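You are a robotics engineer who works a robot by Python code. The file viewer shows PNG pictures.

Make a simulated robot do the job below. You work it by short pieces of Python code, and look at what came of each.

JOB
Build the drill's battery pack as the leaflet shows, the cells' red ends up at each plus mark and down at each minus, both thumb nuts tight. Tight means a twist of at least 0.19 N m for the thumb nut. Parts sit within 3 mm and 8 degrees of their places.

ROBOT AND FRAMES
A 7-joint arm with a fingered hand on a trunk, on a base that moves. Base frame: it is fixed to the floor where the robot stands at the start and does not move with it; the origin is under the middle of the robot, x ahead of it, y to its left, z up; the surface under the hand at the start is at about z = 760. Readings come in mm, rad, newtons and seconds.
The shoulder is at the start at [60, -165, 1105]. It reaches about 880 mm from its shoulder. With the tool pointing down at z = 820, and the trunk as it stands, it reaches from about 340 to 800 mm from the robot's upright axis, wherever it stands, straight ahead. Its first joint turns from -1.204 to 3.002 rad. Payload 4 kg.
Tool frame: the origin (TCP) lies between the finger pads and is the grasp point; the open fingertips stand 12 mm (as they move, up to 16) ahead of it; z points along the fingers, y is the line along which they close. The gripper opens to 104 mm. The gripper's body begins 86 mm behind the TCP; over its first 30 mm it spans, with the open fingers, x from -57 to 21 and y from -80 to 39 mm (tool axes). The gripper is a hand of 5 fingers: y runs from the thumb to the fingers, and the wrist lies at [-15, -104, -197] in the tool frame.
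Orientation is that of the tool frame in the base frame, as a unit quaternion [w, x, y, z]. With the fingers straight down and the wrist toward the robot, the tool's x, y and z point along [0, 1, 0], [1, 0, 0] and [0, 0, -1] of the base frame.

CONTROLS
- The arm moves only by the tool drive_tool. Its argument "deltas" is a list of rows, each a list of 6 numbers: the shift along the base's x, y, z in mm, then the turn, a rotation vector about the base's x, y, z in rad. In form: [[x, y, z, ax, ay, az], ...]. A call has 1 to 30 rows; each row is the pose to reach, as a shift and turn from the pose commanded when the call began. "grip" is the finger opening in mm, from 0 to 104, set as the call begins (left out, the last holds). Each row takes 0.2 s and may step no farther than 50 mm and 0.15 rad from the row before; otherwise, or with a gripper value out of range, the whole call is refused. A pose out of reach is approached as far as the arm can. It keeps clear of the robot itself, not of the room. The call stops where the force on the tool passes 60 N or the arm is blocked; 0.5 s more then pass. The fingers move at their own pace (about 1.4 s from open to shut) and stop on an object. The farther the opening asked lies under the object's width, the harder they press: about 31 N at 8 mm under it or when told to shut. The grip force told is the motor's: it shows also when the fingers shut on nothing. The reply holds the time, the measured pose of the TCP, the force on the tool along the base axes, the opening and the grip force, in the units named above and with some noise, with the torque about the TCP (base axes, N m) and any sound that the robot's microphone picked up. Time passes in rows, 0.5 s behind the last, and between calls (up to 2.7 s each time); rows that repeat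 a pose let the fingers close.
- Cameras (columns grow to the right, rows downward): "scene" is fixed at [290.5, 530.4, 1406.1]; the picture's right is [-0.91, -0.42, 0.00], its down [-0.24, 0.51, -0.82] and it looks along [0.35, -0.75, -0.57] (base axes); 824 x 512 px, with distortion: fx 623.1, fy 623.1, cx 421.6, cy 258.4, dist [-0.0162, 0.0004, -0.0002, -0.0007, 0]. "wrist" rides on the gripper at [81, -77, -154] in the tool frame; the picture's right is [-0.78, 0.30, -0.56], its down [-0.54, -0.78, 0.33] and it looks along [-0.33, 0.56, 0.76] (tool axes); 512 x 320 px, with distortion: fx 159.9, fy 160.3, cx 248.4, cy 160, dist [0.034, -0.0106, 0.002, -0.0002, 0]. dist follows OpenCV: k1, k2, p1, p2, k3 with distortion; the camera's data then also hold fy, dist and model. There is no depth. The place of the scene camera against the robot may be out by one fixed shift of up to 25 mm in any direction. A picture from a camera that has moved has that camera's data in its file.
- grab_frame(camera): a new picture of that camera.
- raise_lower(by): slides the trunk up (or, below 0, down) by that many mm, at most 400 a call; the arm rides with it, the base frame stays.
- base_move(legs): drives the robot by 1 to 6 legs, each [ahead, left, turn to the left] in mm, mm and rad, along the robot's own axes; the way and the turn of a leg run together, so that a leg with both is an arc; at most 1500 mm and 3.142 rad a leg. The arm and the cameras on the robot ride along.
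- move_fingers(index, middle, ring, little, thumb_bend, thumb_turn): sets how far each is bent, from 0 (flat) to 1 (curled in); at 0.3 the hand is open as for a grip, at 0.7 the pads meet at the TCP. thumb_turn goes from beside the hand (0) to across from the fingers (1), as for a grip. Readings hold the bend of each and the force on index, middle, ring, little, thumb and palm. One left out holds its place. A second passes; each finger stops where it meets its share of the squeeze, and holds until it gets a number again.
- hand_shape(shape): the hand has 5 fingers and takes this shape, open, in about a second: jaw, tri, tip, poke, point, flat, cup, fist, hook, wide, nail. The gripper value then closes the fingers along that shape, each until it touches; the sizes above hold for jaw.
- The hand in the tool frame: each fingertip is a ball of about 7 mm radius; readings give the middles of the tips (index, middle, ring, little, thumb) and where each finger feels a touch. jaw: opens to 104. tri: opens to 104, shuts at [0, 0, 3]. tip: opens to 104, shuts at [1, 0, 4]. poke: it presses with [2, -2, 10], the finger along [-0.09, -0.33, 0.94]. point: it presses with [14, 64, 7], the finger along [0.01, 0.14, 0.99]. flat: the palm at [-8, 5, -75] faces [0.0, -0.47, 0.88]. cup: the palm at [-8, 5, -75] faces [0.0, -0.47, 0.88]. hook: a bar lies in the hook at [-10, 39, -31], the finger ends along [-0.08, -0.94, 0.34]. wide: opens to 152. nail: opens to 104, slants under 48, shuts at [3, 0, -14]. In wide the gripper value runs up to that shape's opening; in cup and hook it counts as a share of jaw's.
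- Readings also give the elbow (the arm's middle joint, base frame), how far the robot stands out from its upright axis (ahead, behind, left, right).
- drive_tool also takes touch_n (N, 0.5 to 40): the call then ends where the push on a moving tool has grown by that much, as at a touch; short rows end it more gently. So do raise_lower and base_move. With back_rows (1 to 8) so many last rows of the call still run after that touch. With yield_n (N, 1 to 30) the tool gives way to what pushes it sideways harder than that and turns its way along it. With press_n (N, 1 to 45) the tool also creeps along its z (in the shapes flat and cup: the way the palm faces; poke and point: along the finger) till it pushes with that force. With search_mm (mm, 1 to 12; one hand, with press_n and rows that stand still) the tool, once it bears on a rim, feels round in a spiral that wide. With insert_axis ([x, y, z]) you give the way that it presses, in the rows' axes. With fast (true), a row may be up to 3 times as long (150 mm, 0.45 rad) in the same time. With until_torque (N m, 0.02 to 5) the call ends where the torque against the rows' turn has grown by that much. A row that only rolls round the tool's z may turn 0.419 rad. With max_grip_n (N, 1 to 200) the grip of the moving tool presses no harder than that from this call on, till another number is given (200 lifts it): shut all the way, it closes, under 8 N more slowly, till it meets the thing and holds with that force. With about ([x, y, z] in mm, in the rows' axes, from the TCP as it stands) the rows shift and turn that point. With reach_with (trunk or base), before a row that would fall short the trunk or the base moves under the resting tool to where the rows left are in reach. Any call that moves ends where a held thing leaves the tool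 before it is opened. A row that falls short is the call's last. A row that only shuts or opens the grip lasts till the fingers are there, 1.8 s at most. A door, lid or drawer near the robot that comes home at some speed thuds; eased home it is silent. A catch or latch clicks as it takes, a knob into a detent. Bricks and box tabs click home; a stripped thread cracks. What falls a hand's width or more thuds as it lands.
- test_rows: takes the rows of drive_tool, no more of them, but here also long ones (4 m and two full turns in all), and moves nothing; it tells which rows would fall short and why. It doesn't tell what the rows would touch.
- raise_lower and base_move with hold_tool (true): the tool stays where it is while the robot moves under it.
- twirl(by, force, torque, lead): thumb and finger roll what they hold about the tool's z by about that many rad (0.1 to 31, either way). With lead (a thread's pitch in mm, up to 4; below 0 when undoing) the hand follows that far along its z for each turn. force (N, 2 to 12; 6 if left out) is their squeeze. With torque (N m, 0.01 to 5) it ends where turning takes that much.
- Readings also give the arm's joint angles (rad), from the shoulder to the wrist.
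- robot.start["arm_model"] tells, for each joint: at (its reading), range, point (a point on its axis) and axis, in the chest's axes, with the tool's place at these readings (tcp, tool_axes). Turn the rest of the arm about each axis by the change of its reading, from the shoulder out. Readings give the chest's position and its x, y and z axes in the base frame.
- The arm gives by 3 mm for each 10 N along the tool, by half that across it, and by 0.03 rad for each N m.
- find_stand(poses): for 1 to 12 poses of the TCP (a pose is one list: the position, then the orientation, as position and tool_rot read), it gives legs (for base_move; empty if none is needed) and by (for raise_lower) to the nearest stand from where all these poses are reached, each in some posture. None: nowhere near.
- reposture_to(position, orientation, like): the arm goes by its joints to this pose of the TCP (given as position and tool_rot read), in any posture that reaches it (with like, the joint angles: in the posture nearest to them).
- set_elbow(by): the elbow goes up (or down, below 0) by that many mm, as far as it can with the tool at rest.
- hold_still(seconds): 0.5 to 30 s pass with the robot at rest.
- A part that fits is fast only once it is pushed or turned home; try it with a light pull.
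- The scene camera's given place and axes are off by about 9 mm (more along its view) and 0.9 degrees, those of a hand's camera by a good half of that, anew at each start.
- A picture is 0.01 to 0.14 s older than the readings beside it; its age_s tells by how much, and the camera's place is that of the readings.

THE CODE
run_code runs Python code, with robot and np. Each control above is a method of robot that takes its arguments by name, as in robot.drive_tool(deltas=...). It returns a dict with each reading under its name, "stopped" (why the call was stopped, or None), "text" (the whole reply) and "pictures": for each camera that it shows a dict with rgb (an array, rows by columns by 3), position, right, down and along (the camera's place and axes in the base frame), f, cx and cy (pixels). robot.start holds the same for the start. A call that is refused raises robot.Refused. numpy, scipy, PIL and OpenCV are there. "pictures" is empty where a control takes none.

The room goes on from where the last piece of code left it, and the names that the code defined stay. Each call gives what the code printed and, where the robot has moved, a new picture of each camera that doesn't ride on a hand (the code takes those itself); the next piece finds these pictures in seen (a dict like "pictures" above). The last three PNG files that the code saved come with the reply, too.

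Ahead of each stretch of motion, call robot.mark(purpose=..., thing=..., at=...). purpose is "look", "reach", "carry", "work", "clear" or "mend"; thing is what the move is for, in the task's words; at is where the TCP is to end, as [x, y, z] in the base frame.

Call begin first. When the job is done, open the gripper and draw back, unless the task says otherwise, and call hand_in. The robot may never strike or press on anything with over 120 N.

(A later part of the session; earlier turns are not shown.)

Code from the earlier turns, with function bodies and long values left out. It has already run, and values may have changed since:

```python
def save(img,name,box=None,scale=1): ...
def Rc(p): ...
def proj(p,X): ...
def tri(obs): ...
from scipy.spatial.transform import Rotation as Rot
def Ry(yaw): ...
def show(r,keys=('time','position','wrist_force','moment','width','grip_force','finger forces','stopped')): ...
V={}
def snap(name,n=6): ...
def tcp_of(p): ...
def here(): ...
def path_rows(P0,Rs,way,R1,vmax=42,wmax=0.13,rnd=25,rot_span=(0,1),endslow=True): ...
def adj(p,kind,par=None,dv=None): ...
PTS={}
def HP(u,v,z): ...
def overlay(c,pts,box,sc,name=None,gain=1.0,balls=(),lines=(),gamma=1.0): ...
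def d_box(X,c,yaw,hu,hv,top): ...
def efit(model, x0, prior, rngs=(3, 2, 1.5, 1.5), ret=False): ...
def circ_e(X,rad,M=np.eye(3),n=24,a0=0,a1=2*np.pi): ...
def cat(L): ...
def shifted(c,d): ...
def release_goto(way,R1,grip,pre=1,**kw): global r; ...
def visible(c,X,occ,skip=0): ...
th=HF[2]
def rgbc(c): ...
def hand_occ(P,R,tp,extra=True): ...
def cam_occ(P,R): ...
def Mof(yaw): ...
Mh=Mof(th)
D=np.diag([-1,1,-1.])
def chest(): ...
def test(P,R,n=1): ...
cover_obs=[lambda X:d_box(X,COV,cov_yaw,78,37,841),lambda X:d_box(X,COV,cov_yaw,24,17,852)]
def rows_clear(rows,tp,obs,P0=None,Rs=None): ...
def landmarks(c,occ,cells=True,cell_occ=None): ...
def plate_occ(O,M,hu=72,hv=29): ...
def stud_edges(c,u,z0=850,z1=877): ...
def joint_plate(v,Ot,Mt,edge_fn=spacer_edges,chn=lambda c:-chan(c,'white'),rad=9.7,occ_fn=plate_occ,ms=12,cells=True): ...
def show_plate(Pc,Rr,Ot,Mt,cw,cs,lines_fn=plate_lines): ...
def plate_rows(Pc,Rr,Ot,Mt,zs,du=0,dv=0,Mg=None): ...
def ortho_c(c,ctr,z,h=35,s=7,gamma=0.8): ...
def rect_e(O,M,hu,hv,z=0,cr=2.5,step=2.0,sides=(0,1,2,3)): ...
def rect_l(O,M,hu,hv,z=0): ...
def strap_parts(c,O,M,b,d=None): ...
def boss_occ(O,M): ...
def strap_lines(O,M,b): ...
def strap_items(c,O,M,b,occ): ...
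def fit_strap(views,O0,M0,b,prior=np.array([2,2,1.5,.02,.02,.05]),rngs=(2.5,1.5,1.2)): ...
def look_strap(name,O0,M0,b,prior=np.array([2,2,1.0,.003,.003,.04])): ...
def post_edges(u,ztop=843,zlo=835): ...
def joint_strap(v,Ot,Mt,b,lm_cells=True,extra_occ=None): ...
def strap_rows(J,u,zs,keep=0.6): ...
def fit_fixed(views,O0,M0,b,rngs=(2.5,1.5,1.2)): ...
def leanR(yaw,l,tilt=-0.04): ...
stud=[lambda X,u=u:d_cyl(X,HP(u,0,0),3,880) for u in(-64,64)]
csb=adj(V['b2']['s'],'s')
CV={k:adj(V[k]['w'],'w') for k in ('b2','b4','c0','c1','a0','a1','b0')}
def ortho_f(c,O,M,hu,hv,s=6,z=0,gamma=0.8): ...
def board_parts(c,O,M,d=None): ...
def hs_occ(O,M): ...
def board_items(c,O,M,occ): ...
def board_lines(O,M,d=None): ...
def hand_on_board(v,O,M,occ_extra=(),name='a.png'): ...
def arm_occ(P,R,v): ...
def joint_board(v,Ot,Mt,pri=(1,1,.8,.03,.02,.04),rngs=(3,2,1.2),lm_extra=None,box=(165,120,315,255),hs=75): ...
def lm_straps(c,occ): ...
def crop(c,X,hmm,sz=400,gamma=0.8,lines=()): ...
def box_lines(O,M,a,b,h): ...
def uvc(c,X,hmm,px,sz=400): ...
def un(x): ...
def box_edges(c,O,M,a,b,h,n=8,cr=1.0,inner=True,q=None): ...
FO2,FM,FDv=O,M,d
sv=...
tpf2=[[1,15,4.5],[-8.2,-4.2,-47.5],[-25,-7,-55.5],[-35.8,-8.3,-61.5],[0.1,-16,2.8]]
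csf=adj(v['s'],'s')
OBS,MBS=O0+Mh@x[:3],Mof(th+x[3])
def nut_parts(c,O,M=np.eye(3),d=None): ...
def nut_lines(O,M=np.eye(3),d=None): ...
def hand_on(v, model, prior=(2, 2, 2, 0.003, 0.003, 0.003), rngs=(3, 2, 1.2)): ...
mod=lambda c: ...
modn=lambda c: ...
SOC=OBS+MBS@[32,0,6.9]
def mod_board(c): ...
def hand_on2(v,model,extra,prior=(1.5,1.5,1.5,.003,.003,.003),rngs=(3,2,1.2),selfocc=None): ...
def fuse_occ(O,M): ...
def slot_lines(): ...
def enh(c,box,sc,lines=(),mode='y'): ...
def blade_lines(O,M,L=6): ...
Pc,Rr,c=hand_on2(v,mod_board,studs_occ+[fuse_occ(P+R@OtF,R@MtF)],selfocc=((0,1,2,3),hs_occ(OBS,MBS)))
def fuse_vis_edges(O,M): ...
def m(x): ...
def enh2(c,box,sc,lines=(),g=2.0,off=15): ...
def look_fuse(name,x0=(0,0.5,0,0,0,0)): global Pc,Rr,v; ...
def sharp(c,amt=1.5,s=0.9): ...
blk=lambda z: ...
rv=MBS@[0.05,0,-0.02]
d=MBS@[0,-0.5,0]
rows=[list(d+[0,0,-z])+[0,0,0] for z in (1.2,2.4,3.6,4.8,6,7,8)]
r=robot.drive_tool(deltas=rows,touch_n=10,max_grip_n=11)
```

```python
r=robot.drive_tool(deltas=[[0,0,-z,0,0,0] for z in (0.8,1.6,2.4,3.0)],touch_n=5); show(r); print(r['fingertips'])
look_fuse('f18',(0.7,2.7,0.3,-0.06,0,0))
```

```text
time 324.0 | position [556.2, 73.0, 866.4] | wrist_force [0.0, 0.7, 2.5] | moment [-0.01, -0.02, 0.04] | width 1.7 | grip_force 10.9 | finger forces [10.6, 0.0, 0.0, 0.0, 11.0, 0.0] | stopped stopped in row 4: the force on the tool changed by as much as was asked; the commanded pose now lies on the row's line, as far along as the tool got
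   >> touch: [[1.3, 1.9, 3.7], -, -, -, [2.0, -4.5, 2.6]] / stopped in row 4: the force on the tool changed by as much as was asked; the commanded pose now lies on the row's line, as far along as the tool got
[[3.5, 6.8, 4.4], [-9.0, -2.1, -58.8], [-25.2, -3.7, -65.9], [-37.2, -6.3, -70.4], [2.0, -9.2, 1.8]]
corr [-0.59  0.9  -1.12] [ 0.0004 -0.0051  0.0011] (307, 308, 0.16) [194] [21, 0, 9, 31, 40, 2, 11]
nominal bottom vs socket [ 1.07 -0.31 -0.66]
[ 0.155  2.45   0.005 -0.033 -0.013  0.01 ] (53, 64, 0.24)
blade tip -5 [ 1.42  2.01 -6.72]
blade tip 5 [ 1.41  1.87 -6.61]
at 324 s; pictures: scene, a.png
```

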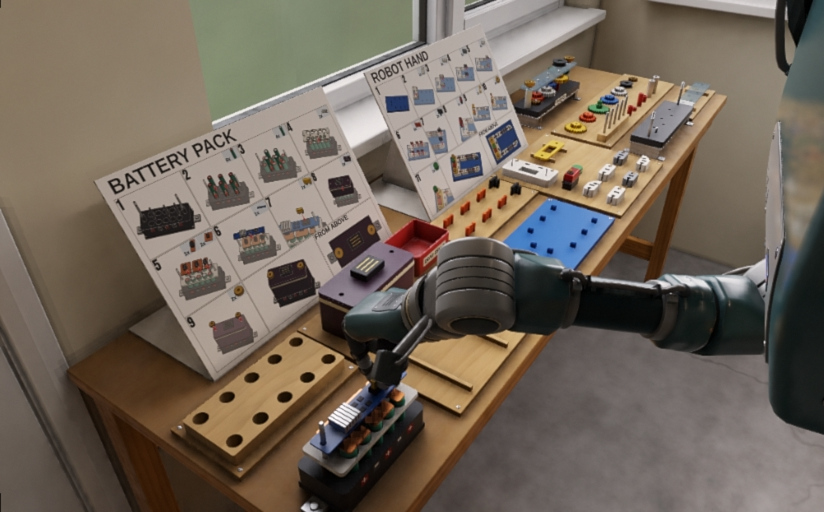

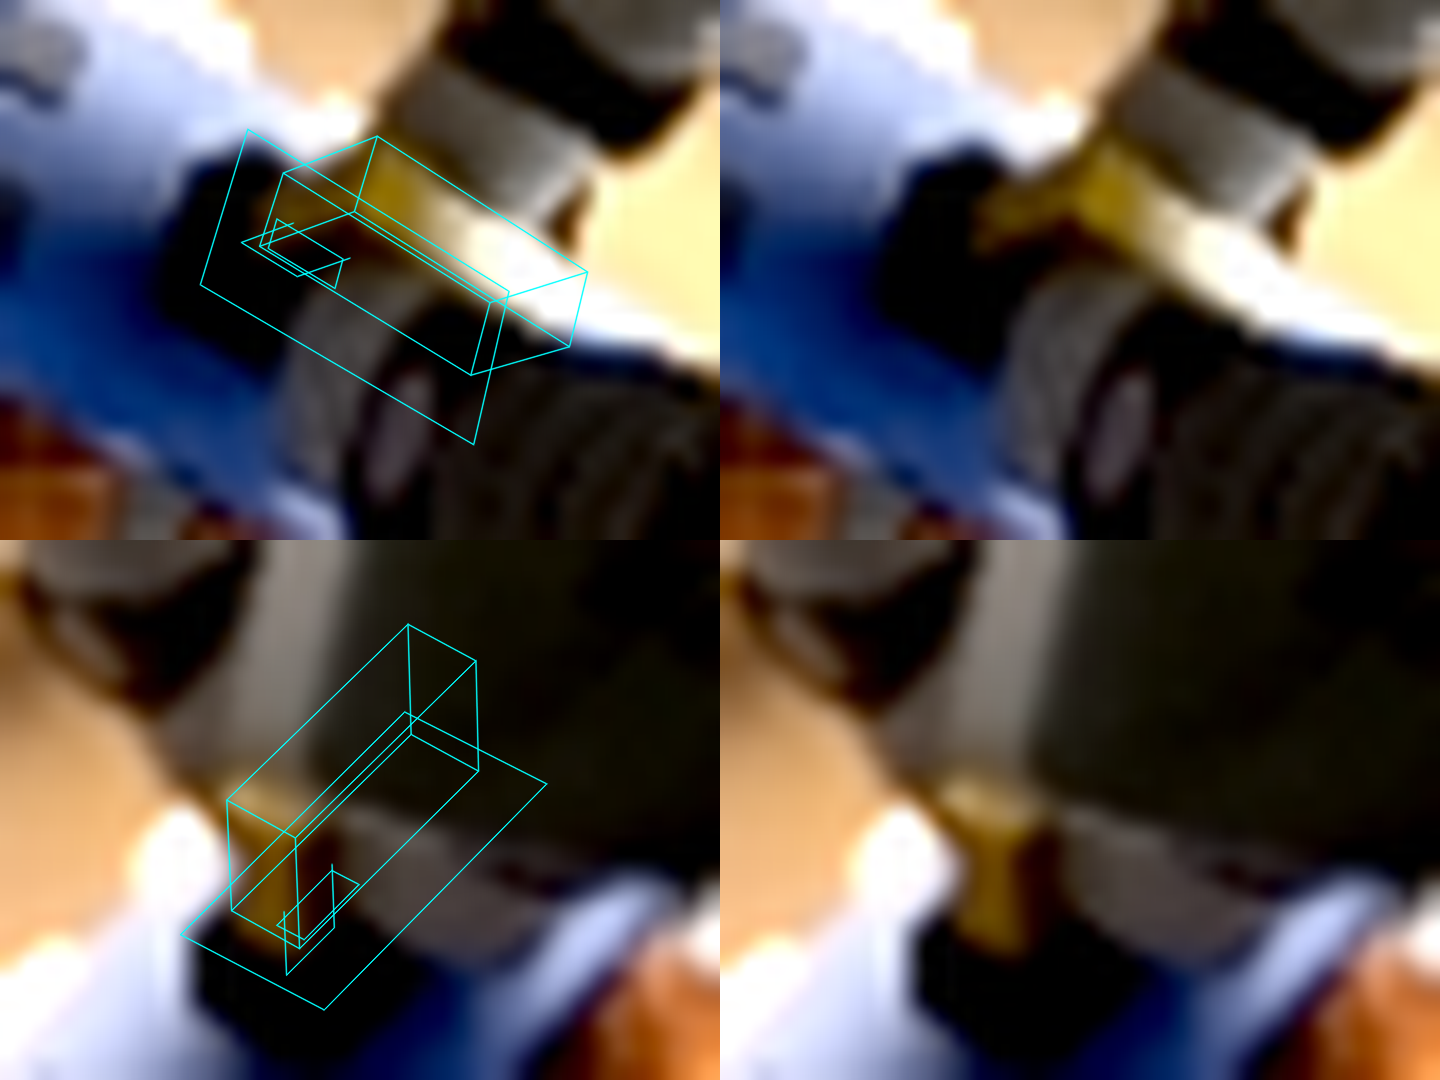

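```python
r=robot.drive_tool(deltas=[[0,0,-z,0,0,0] for z in (1.2,2.4,3.6,4.8,6,7,8)],touch_n=11); show(r); print(r['fingertips'])
look_fuse('f19',(0.3,2.5,0.2,-0.04,0,0))
```

```text
time 326.1 | position [555.6, 73.4, 865.4] | wrist_force [0.2, -0.3, 2.6] | moment [0.01, 0.02, 0.0] | width 1.7 | grip_force 10.6 | finger forces [10.7, 0.0, 0.0, 0.0, 10.7, 0.0] | stopped stopped in row 7: the force on the tool changed by as much as was asked; the commanded pose now lies on the row's line, as far along as the tool got
   >> touch: [[3.0, 1.2, 4.8], -, -, -, [2.2, -3.7, 3.0]] / stopped in row 7: the force on the tool changed by as much as was asked; the commanded pose now lies on the row's line, as far along as the tool got
[[3.5, 5.8, 4.7], [-9.0, -2.1, -58.8], [-25.2, -3.7, -65.9], [-37.2, -6.3, -70.4], [2.0, -9.2, 1.8]]
corr [ 0.03  0.94 -0.29] [-0.0005 -0.0058  0.0037] (309, 309, 0.17) [195] [21, 0, 9, 31, 40, 2, 11]
nominal bottom vs socket [ 1.3  -0.31 -1.04]
[-0.151  2.412  0.026 -0.083 -0.018  0.027] (55, 64, 0.13)
blade tip -5 [ 1.42  1.08 -7.1 ]
blade tip 5 [ 1.42  1.12 -6.95]
at 326 s; pictures: scene, a.png
```

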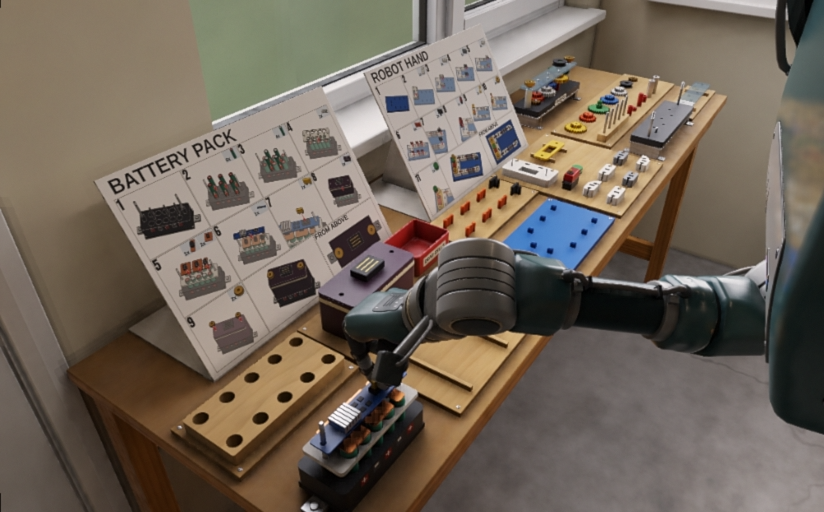

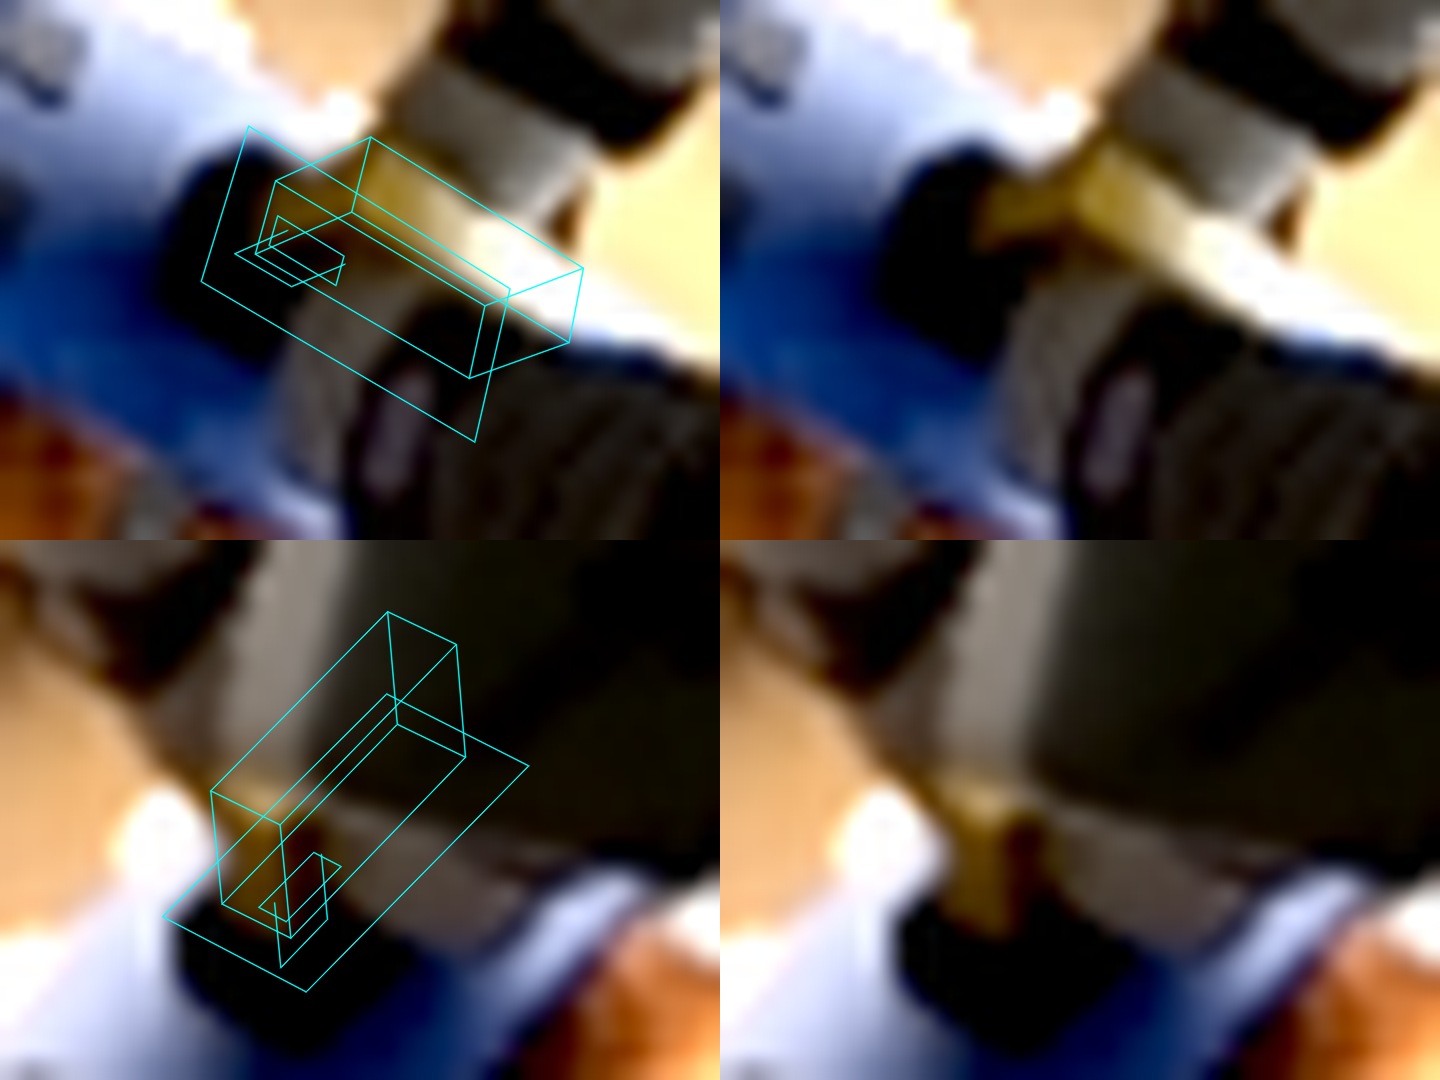

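```python
allv={k:adj(V[k]['w'],'w') for k in V}
OCv=(PTS['covL']+PTS['covR'])/2; dd=PTS['covR']-PTS['covL']; yV=np.arctan2(dd[0],-dd[1]); MCv=Mof(yV); print(OCv,yV)
ks=['S','v1','v2','v3']
cams=[csb,CV['v1'],CV['v2'],CV['v3'],allv['d0'],allv['b2']]
ims=[ortho_f(c,OCv,MCv,85,45,5) for c in cams]
save(np.vstack([np.hstack(ims[i:i+2]) for i in range(0,6,2)]),'a.png')
best=[]
X=np.array([800,-120,800.])
save(np.hstack([overlay(sharp(allv['b2'],.6),[],(200,25,290,115),8,gamma=0.6),overlay(sharp(csb,.6),[],(255,205,390,315),720/110,gamma=0.6)]),'b.png')
```

```text
[ 685.22414791 -129.75468298  839.2364106 ] -0.11684918653570386
at 326 s; pictures: a.png, b.png
```

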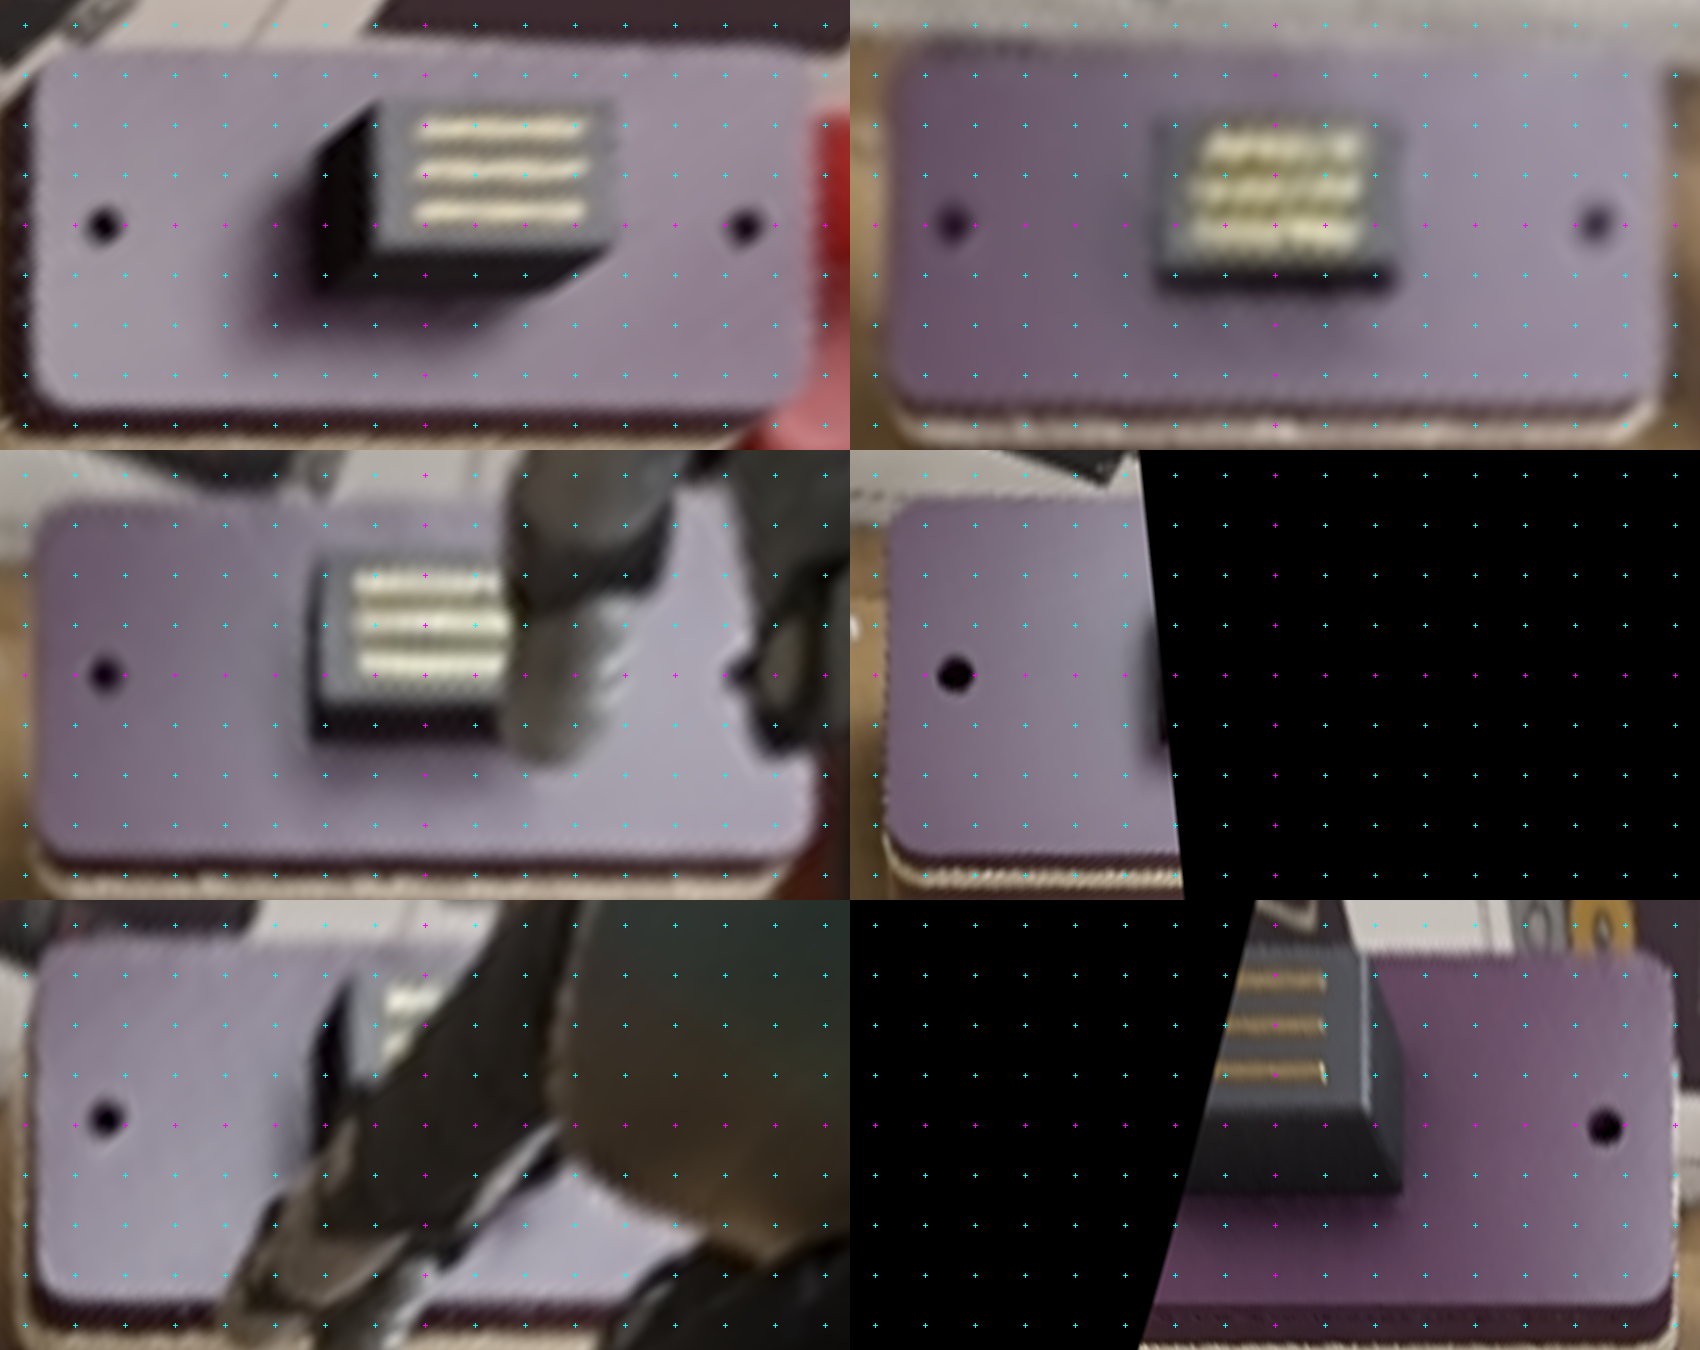

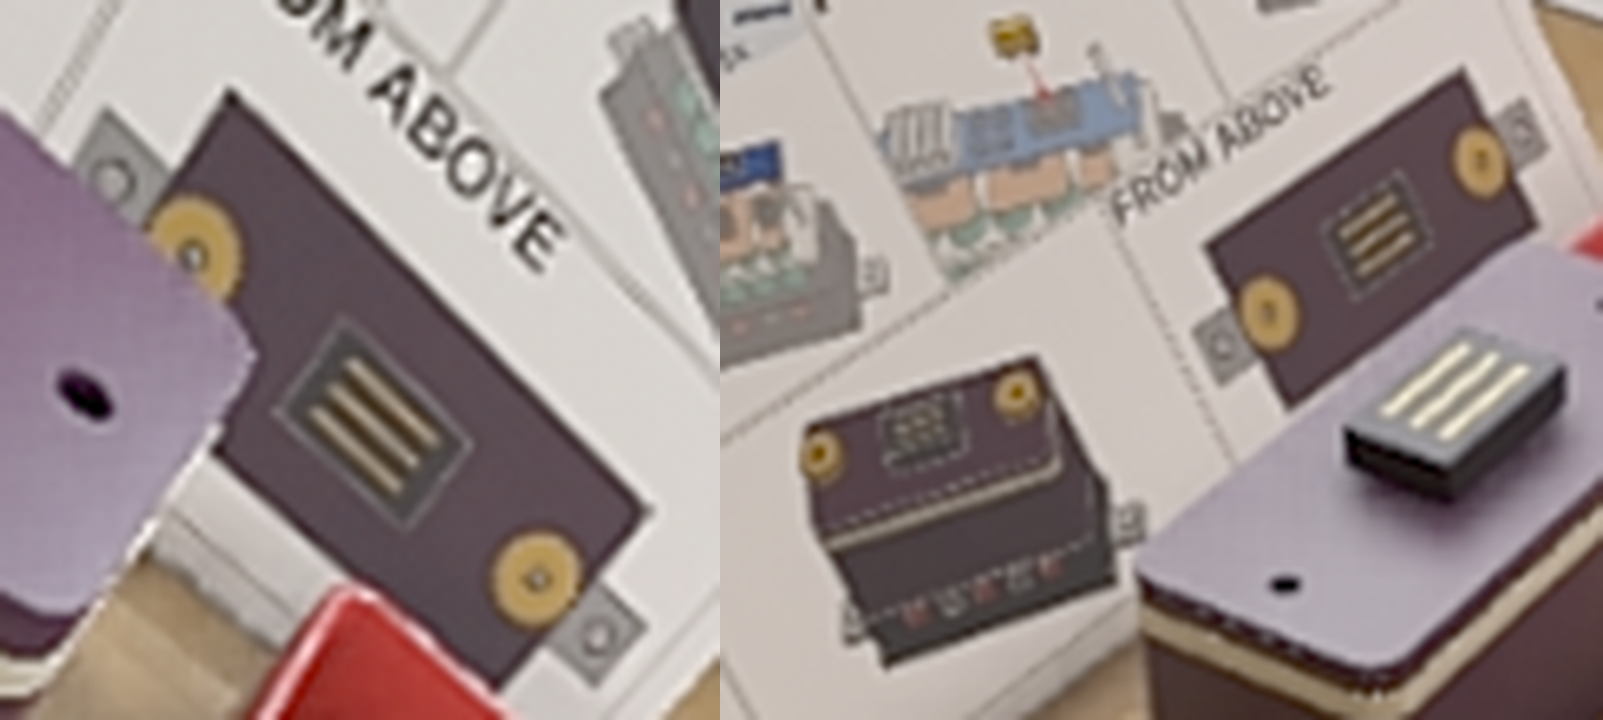

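```python
CD=dict(a=77.5,b=36,hr=3.4,ba=24,bb=14,bh=11,s1=8,s2=14,H=71.3)
def cover_parts(c,O,M,d=None,q=None):
    d=d or CD; q=M.T@(c['position']-O) if q is None else q
    su=0 if q[0]>0 else 1; sv=2 if q[1]>0 else 3; vis=[sv]+([su] if abs(q[0])>d['a']+12 else [])
    out=[rect_e(O,M,d['a'],d['b'],0,10,30,(2,3)),rect_e(O,M,d['a'],d['b'],0,10,14,(0,1))]
    out+=[circ_e(O+M@[u,0,0],d['hr'],M,16) for u in(-64,64)]
    out.append(rect_e(O,M,d['ba'],d['bb'],d['bh'],2.5,10))
    for z in(d['s1'],d['s2'],d['H']):
        out.append(cat([rect_e(O,M,d['a'],d['b'],-z,10,24 if s>1 else 10,(s,)) for s in vis]))
    return out
def block_occ(O,M): g=np.array([[a,b,z] for a in np.linspace(-20,20,11) for b in np.linspace(-10,10,6) for z in(3,7)]); return O+g@M.T,np.full(len(g),5.5)
def cover_items(c,O,M,occ,q=None):
    ps=cover_parts(c,O,M,q=q); o2=cat([occ,block_occ(O,M)]) if occ is not None else block_occ(O,M); out=[]
    for k,p_ in enumerate(ps):
        m_=visible(c,p_[0],o2) if k!=4 else (visible(c,p_[0],occ) if occ is not None else np.ones(len(p_[0]),bool))
        uv=proj(c,p_[0]); h,w=c['rgb'].shape[:2]; cc=(p_[0]-c['position'])@Rc(c)
        m_&=(uv[:,0]>5)&(uv[:,0]<w-6)&(uv[:,1]>5)&(uv[:,1]<h-6)&(cc[:,2]>0)&(cc[:,0]**2+cc[:,1]**2<4*cc[:,2]**2); out.append(m_)
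    return out
def dense(L,n=12): return np.concatenate([np.linspace(a,b,n) for a,b in zip(L[:-1],L[1:])])
def cover_lines(O,M,d=None):
    d=d or CD; cl=lambda X:np.r_[X,X[:1]]
    near=lambda z:dense(O+np.array([[-d['a'],d['b'],-z],[-d['a'],-d['b'],-z],[d['a'],-d['b'],-z]])@M.T)
    return [dense(rect_l(O,M,d['a'],d['b'])),rect_l(O,M,d['ba'],d['bb'],d['bh'])]+[cl(circ_e(O+M@[u,0,0],d['hr'],M,20)[0]) for u in(-64,64)]+[near(d[k]) for k in('s1','s2','H')]
def vocc(k): P_,R_=tcp_of(V[k]['w']); return hand_occ(P_,R_,V[k]['r']['fingertips'])
CVs=[(csf,None,.1),(CV['v1'],None,.2),(shifted(allv['d0'],np.r_[-.36,.73,-.7,0,0,0]),vocc('d0'),1.2),(sv['b2'] if isinstance(sv,dict) else None,vocc('b2'),1.2),(allv['f0'],vocc('f0'),1.5),(allv['a0'],vocc('a0'),2)]
keys=list(CD); qs=[MCv.T@(c['position']-OCv) for c,_,_ in CVs]; its=[cover_items(c,OCv,MCv,o,q) for (c,o,_),q in zip(CVs,qs)]; chs=[rgbc(c) for c,_,_ in CVs]
def un(x): return OCv+x[:3],Mof(yV+x[3]),dict(zip(keys,x[4:13])),[shifted(c,np.r_[x[13+3*j:16+3*j],0,0,0]) for j,(c,_,_) in enumerate(CVs)]
def m(x):
    O,M,d,cs_=un(x); return [(c,ch,*[e[k] for e in p_],6) for c,ch,it,q in zip(cs_,chs,its,qs) for p_,k in zip(cover_parts(c,O,M,d,q),it) if k.any()]
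x,i=efit(m,np.r_[0,0,0,0,list(CD.values()),np.zeros(3*len(CVs))],np.r_[1,1,1,.01,1.5,1.5,.5,1,1,1.5,3,3,2,np.repeat([s for _,_,s in CVs],3)],(3,2,1.5,1.2)); O,M,d,cs_=un(x)
print(np.round(x[:4],3),{k:round(float(a),2) for k,a in d.items()},np.round(x[13:].reshape(-1,3),1).tolist(),i)
q=proj(csf,O-[0,0,30])[0].astype(int)
save(np.vstack([np.hstack([overlay(csf,[],(q[0]-64,q[1]-55,q[0]+64,q[1]+55),7,lines=cover_lines(O,M,d),gamma=0.6),overlay(cs_[3],[],(0,0,256,220),3.5,lines=cover_lines(O,M,d),gamma=0.6)])]),'a.png')
OCv2,MCv2,CDfit=O,M,d
```

```text
[-0.177  0.026 -0.154 -0.001] {'a': 78.05, 'b': 35.97, 'hr': 3.42, 'ba': 23.89, 'bb': 14.22, 'bh': 12.82, 's1': 8.77, 's2': 16.11, 'H': 70.61} [[0.1, -0.0, 0.0], [-0.2, -0.0, -0.1], [-0.2, -0.4, -0.1], [-0.7, -0.4, 1.1], [-0.4, 1.1, 0.5], [0.2, 2.1, -2.0]] (995, 1002, 0.15)
at 326 s; pictures: a.png
```

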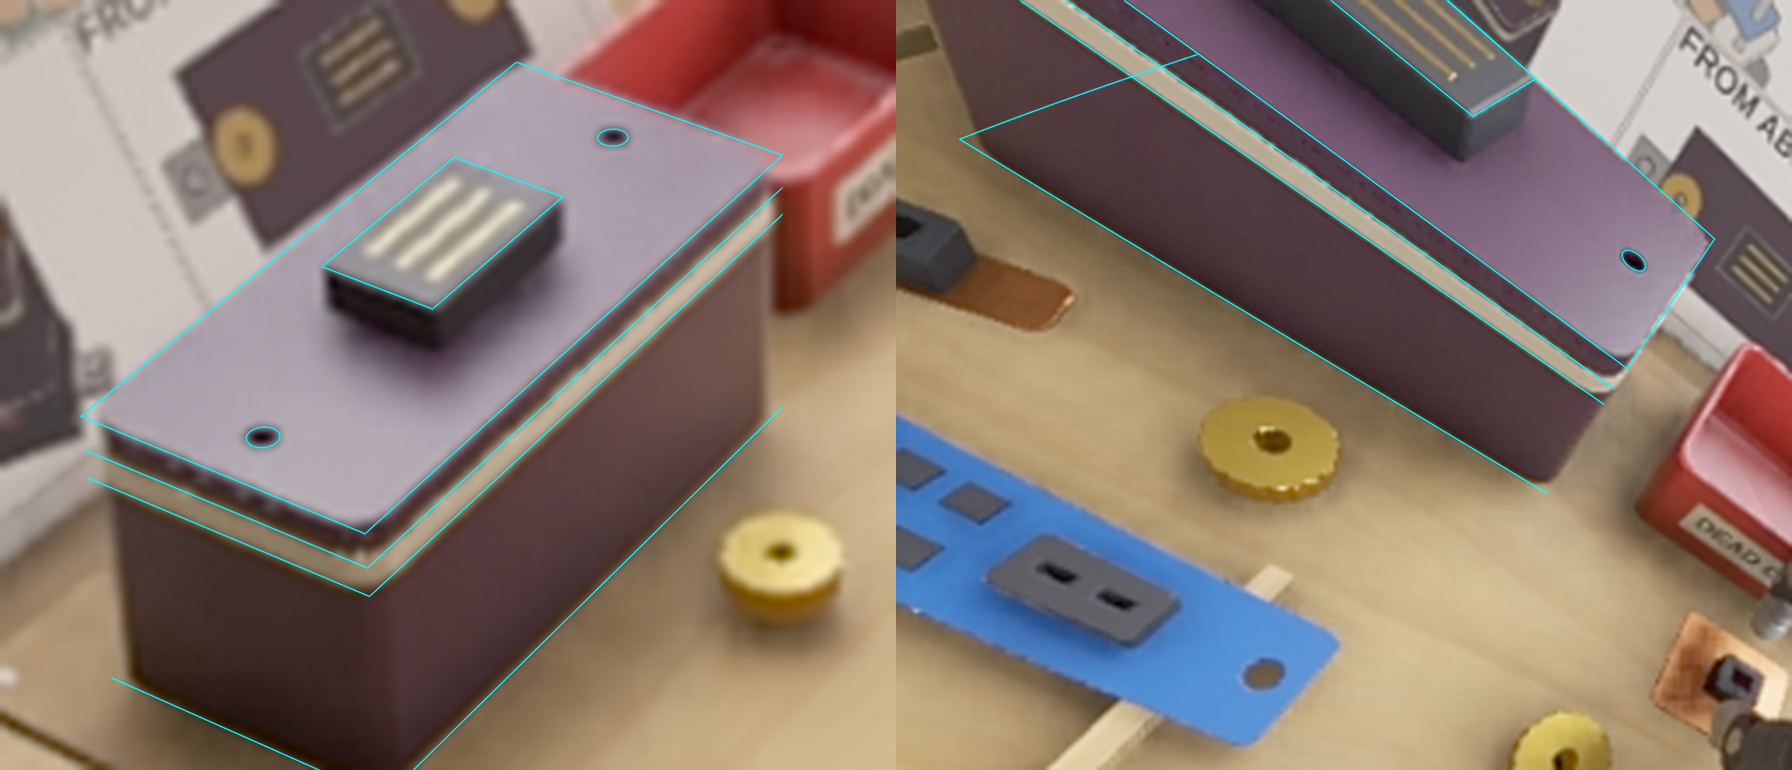

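```python
CD.update({k:float(a) for k,a in CDfit.items()}); OCv,MCv=OCv2,MCv2; yV=np.arctan2(MCv[1,1],MCv[0,1])
s_=720/110
for ps,pw in (((1480,160),(537,580)),((1268,313),(193,256)),((1465,70),(650,513)),((1205,245),(230,92))):
    X,e=tri([(csb,np.array([255+(ps[0]-720)/s_-.5,205+ps[1]/s_-.5])),(sv['b2'],np.array([200+pw[0]/8-.5,25+pw[1]/8-.5]))]); print(np.round(X,1),np.round(MCv.T@(X-OCv),1),e)
Rv=Ry(yV)@Rot.from_rotvec([-0.015,0,0]).as_matrix()
Pv=OCv+[0,0,-10]-Rv@[0,-0.3,3.6]; print(Pv)
C,Rr_=hand_occ(Pv,Rv,[[8.5,42,4],[-8.5,42,4],[-24.9,-7,-56],[-35.8,-8.8,-62.1],[0,-43,3]])
print('block clearance',(d_box(C,OCv,yV,24,14,852)-Rr_+1.5).min())
Rh=Ry(th)@Rot.from_rotvec([-0.015,0,0]).as_matrix()
test(Pv+[0,0,40],Rv); test(Pv,Rv); test(Pv+[0,0,130],Rv); test(HP(0,0,955),Rh); test(HP(0,0,863),Rh)
```

```text
[ 765.1 -285.1  803.5] [144.9  97.8 -35.6] [array([0.1, 0.6]), array([ 0.6, -0.3])]
[ 779.3 -198.7  803.3] [ 57.4 101.7 -35.8] [array([0.1, 0.4]), array([ 0.4, -0.3])]
[ 774.7 -295.7  824.1] [154.3 108.5 -15. ] [array([0. , 0.3]), array([ 0.3, -0.1])]
[ 791.9 -191.9  824.3] [ 49.2 113.4 -14.8] [array([0.1, 0.5]), array([ 0.5, -0.4])]
[ 685.29108135 -129.75706127  832.68665897]
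block clearance 7.530270982822202
every row is in reach
fingertips at the last pose, as now bent (base frame): [[692.0, -129.0, 866.0], [682.0, -140.0, 930.0], [678.0, -156.0, 937.0], [674.0, -167.0, 942.0], [677.0, -128.0, 869.0]]
every row is in reach
fingertips at the last pose, as now bent (base frame): [[692.0, -129.0, 826.0], [682.0, -140.0, 890.0], [678.0, -156.0, 897.0], [674.0, -167.0, 902.0], [677.0, -128.0, 829.0]]
every row is in reach
fingertips at the last pose, as now bent (base frame): [[692.0, -129.0, 956.0], [682.0, -140.0, 1020.0], [678.0, -156.0, 1027.0], [674.0, -167.0, 1032.0], [677.0, -128.0, 959.0]]
every row is in reach
fingertips at the last pose, as now bent (base frame): [[568.0, 110.0, 948.0], [558.0, 100.0, 1012.0], [553.0, 84.0, 1019.0], [549.0, 73.0, 1024.0], [553.0, 112.0, 951.0]]
every row is in reach
fingertips at the last pose, as now bent (base frame): [[568.0, 110.0, 856.0], [558.0, 100.0, 920.0], [553.0, 84.0, 927.0], [549.0, 73.0, 932.0], [553.0, 112.0, 859.0]]
at 326 s; pictures: scene
```

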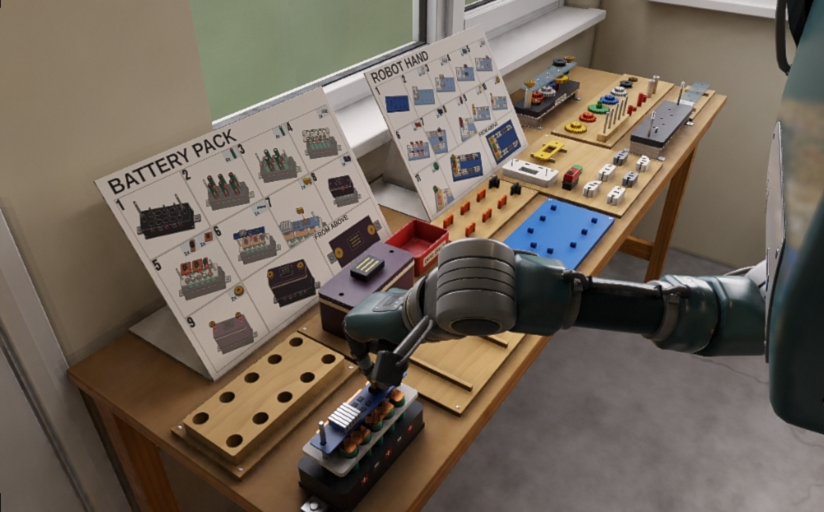

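```python
P0,Rs=here()
way=[P0+[0,0,44],[Pv[0]-45,Pv[1]+70,908],[Pv[0],Pv[1],878]]
rows=path_rows(P0,Rs,way,Rv,rnd=35,vmax=44,rot_span=(0.15,0.9))
cl=rows_clear(rows,tpf2,stud),rows_clear(rows,tpf2,cover_obs); print(cl); assert min(cl[0])>5 and min(cl[1])>5
robot.mark(purpose='reach',thing='cover',at=list(np.round(Pv,1)))
release_goto(way,Rv,19,pre=2,rnd=35,vmax=44,rot_span=(0.15,0.9))
r=robot.hand_shape(shape='tri'); show(r)
v=snap('e0',16); cs=adj(v['s'],'s'); cw=adj(v['w'],'w')
q=proj(cs,SOC+[0,0,3])[0].astype(int); Ls=box_lines(SOC+[0,0,10.3],MBS,*FDv)+board_lines(OBS,MBS)[2:4]
b_=(q[0]-22,q[1]-22,q[0]+22,q[1]+22)
save(np.hstack([overlay(cs,[],b_,16,lines=l,gamma=0.6) for l in(Ls,[])]),'a.png')
overlay(cw,[],(0,0,512,320),3,'b.png',lines=Ls+cover_lines(OCv,MCv),gamma=0.7);
```

```text
([16.3, 19.1, 16.1, 24.8, 57.2, 93.3, 99.0, 99.0, 99.0], [99.0, 99.0, 99.0, 83.4, 61.0, 51.8, 32.1, 21.0, 14.7])
time 329.6 | position [687.3, -130.6, 877.9] | wrist_force [0.1, 0.6, -0.2] | moment [-0.01, -0.03, -0.02] | width 16.9 | grip_force 0.0 | finger forces [0.0, 0.1, 0.0, 0.0, 0.0, 0.1] | stopped None
   tcp [ 687.5 -129.3  876.7] err [ 2.2  0.4 -1.3] rot err [-0.0009  0.0086  0.0006] rows 11
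time 330.5 | position [687.6, -130.2, 877.9] | wrist_force [-0.3, -0.1, -0.2] | moment [0.01, -0.02, 0.0] | width 97.3 | grip_force 0.1 | finger forces [0.0, 0.0, 0.1, 0.0, 0.1, 0.0] | stopped None
at 331 s; pictures: scene, a.png, b.png
```

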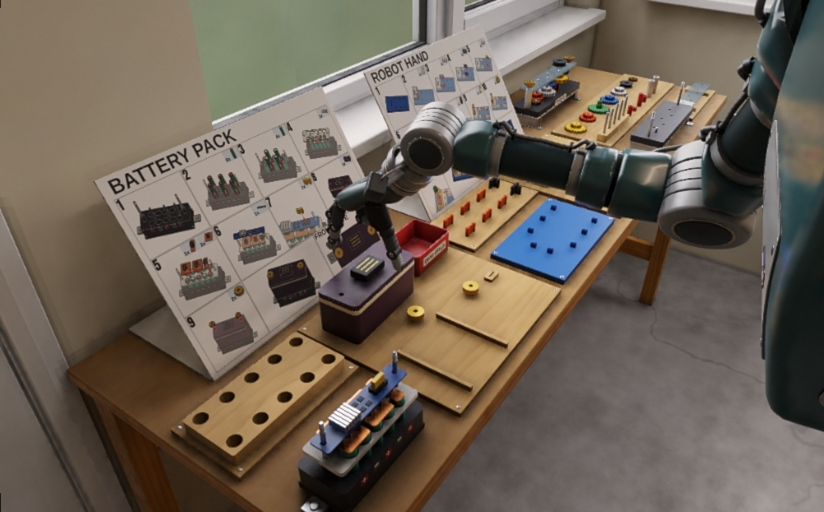

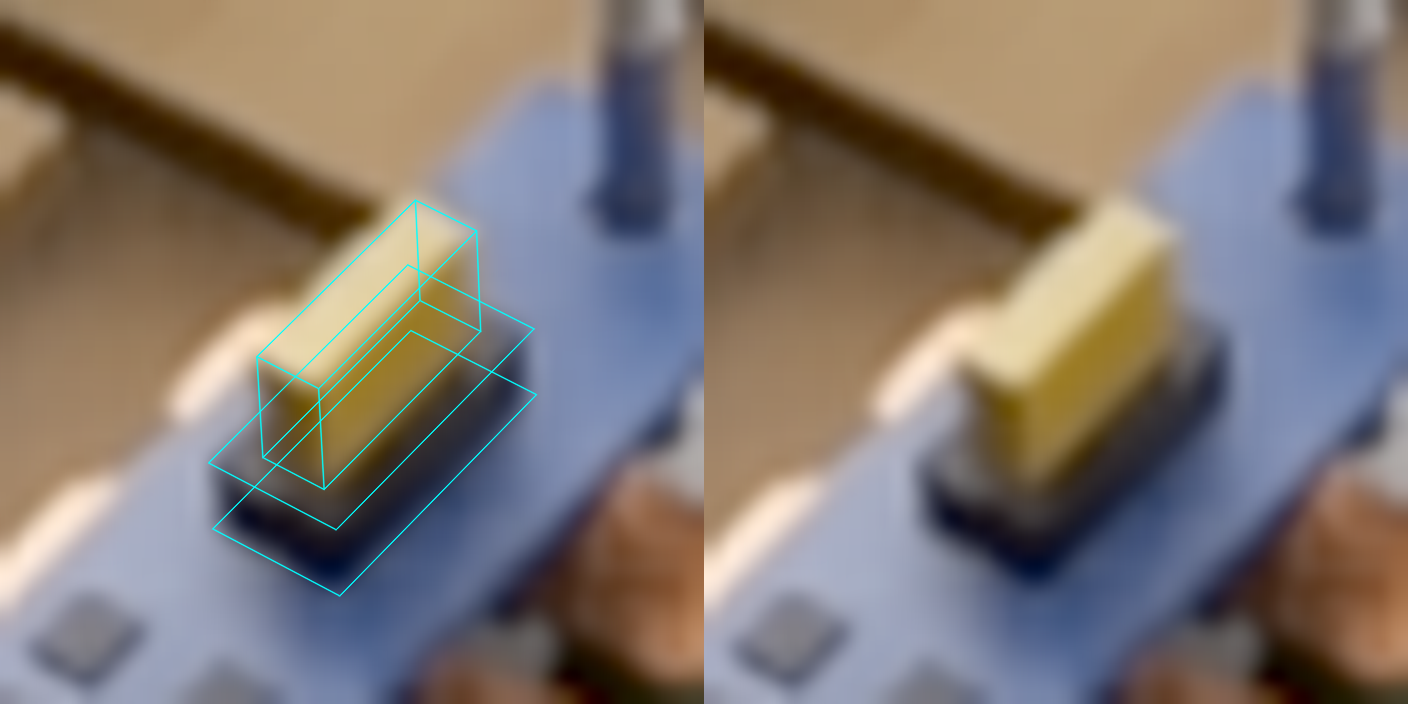

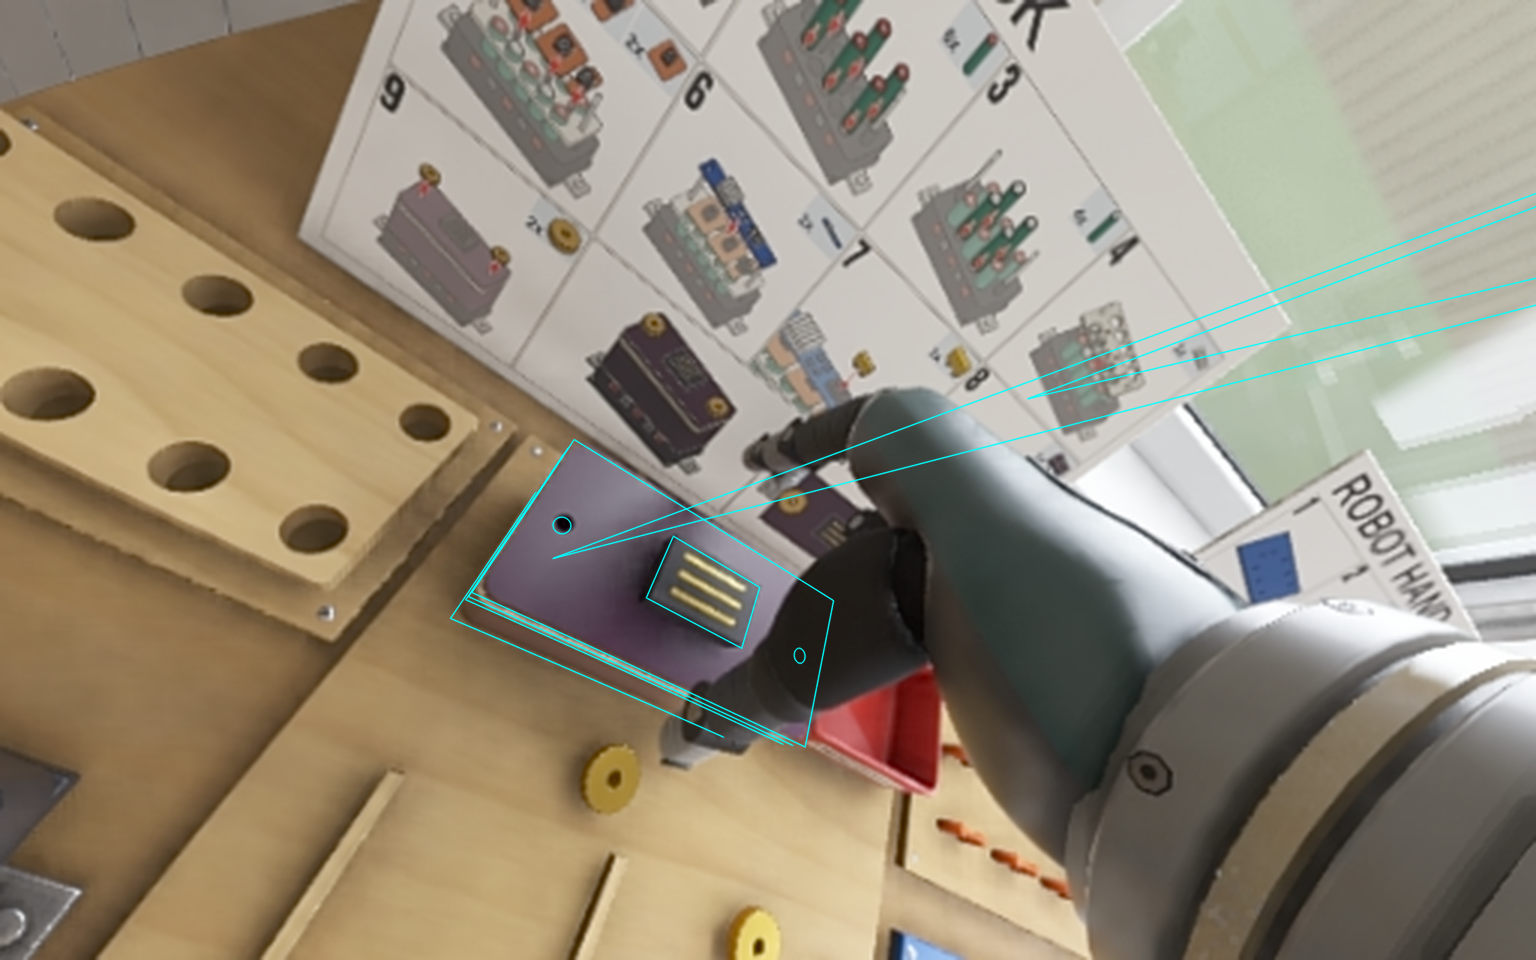

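```python
def joint_cover(v,Ot,Mt,pri=(1,1,.8,.02,.02,.03),rngs=(3,2,1.2),extra=None,fixed=None,box=(120,95,340,275),hs=85):
    P,R=tcp_of(v['w']); cw=adj(v['w'],'w'); cs=adj(v['s'],'s'); tp=v['r']['fingertips']
    occ=hand_occ(P,R,tp); occs=cat([occ,cam_occ(P,R),arm_occ(P,R,v)]); O,M=(P+R@Ot,R@Mt) if fixed is None else fixed
    body=cat([plate_occ(O-M[:,2]*z,M,80,38) for z in(0,15,30,45,58,68)]+[block_occ(O,M)]); oc2=cat([occ,body])
    LM=landmarks(cw,oc2,False)
    if extra: LM+=extra(cw,oc2)
    qw,qs_=M.T@(cw['position']-O),M.T@(cs['position']-O)
    iw=cover_items(cw,O,M,occ,qw); isn=cover_items(cs,O,M,occs,qs_); chw,chs=rgbc(cw),rgbc(cs)
    def pose(x):
        Q=Rot.from_rotvec(x[3:6]).as_matrix(); Pc,Rr=cw['position']+x[:3]+Q@(P-cw['position']),Q@R
        if fixed is not None: return Pc,Rr,Rr.T@(fixed[0]-Pc),Rr.T@fixed[1]
        return Pc,Rr,Ot+x[6:9],Mt@Rot.from_rotvec(x[9:12]).as_matrix()
    def m(x):
        c=shifted(cw,x[:6]); Pc,Rr,o_,m_=pose(x); O,M=Pc+Rr@o_,Rr@m_
        out=[(c,*l) for l in LM]
        for cc,ch,it,q in((c,chw,iw,qw),(cs,chs,isn,qs_)): out+=[(cc,ch,*[e[k] for e in p_],6) for p_,k in zip(cover_parts(cc,O,M,q=q),it) if k.any()]
        return out
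    x,i=efit(m,np.zeros(12),np.array([1.5,1.5,1.5,.003,.003,.003,*pri]),rngs)
    Pc,Rr,o_,m_=pose(x); O,M=Pc+Rr@o_,Rr@m_
    print('hand corr',np.round(Pc-P,2),np.round(x[3:6],4),i,'n lm',[len(l[1]) for l in LM],[int(k.sum()) for k in iw],[int(k.sum()) for k in isn])
    print('in tool',np.round(o_,2),np.round(Rot.from_matrix(m_@D).as_rotvec(),3),'| in holder',np.round(Mh.T@(O-HP(0,0,0)),2),np.round(Rot.from_matrix(Mh.T@M).as_rotvec(),4))
    for u in(-64,64): print('  hole',u,np.round(Mh.T@(O+M@[u,0,-2]-HP(u,0,0)),2))
    c=shifted(cw,x[:6]); Ls=cover_lines(O,M); q=proj(cs,O-[0,0,30])[0].astype(int)
    a=overlay(c,[],box,760/(box[3]-box[1]),lines=Ls,gamma=0.6); b=overlay(cs,[],(q[0]-hs,q[1]-hs,q[0]+hs,q[1]+hs),760/2/hs,lines=Ls,gamma=0.6); h=min(len(a),len(b))
    save(np.hstack([a[:h],b[:h]]),'a.png')
    return Pc,Rr,o_,m_
J=joint_cover(v,None,None,fixed=(OCv,MCv))
rows=path_rows(J[0],J[1],[Pv+[0,0,20],Pv],Rv,vmax=13,rnd=5); print(len(rows))
r=robot.drive_tool(deltas=rows.tolist(),grip=85,max_grip_n=14); show(r); print(r['fingertips'])
v=snap('e1',6); J=joint_cover(v,None,None,fixed=(OCv,MCv)); print(np.round(MCv.T@(J[0]-Pv),2))
```

```text
hand corr [-0.99  0.88 -0.32] [-0.0019 -0.0036 -0.0005] (510, 559, 0.19) n lm [160] [46, 14, 16, 0, 40, 16, 16, 18] [57, 18, 16, 0, 40, 34, 34, 34]
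in tool [-2.08 -2.33 37.53] [ 0.011  0.003 -0.001] | in holder [216.02 161.3  839.08] [0.     0.     0.0476]
  hole -64 [216.09 158.25 837.08]
  hole 64 [215.95 164.34 837.08]
5
time 332.1 | position [682.6, -133.5, 830.6] | wrist_force [0.9, 0.3, 0.3] | moment [0.0, 0.0, 0.04] | width 84.7 | grip_force 0.1 | finger forces [0.1, 0.1, 0.0, 0.0, 0.0, 0.0] | stopped None
[[8.7, 48.3, 4.2], [-9.2, 48.1, 4.1], [-24.8, -6.7, -55.8], [-36.0, -8.6, -62.0], [0.1, -48.1, 4.2]]
hand corr [ 0.12  1.27 -0.21] [-0.0002 -0.0017 -0.0012] (426, 464, 0.2) n lm [120] [39, 14, 16, 0, 28, 13, 13, 15] [46, 18, 16, 0, 38, 27, 27, 34]
in tool [ 0.78  1.2  -7.5 ] [ 0.014 -0.004 -0.001] | in holder [216.02 161.3  839.08] [0.     0.     0.0476]
  hole -64 [216.09 158.25 837.08]
  hole 64 [215.95 164.34 837.08]
[ 0.75 -1.34 -1.12]
at 332 s; pictures: scene, a.png
```

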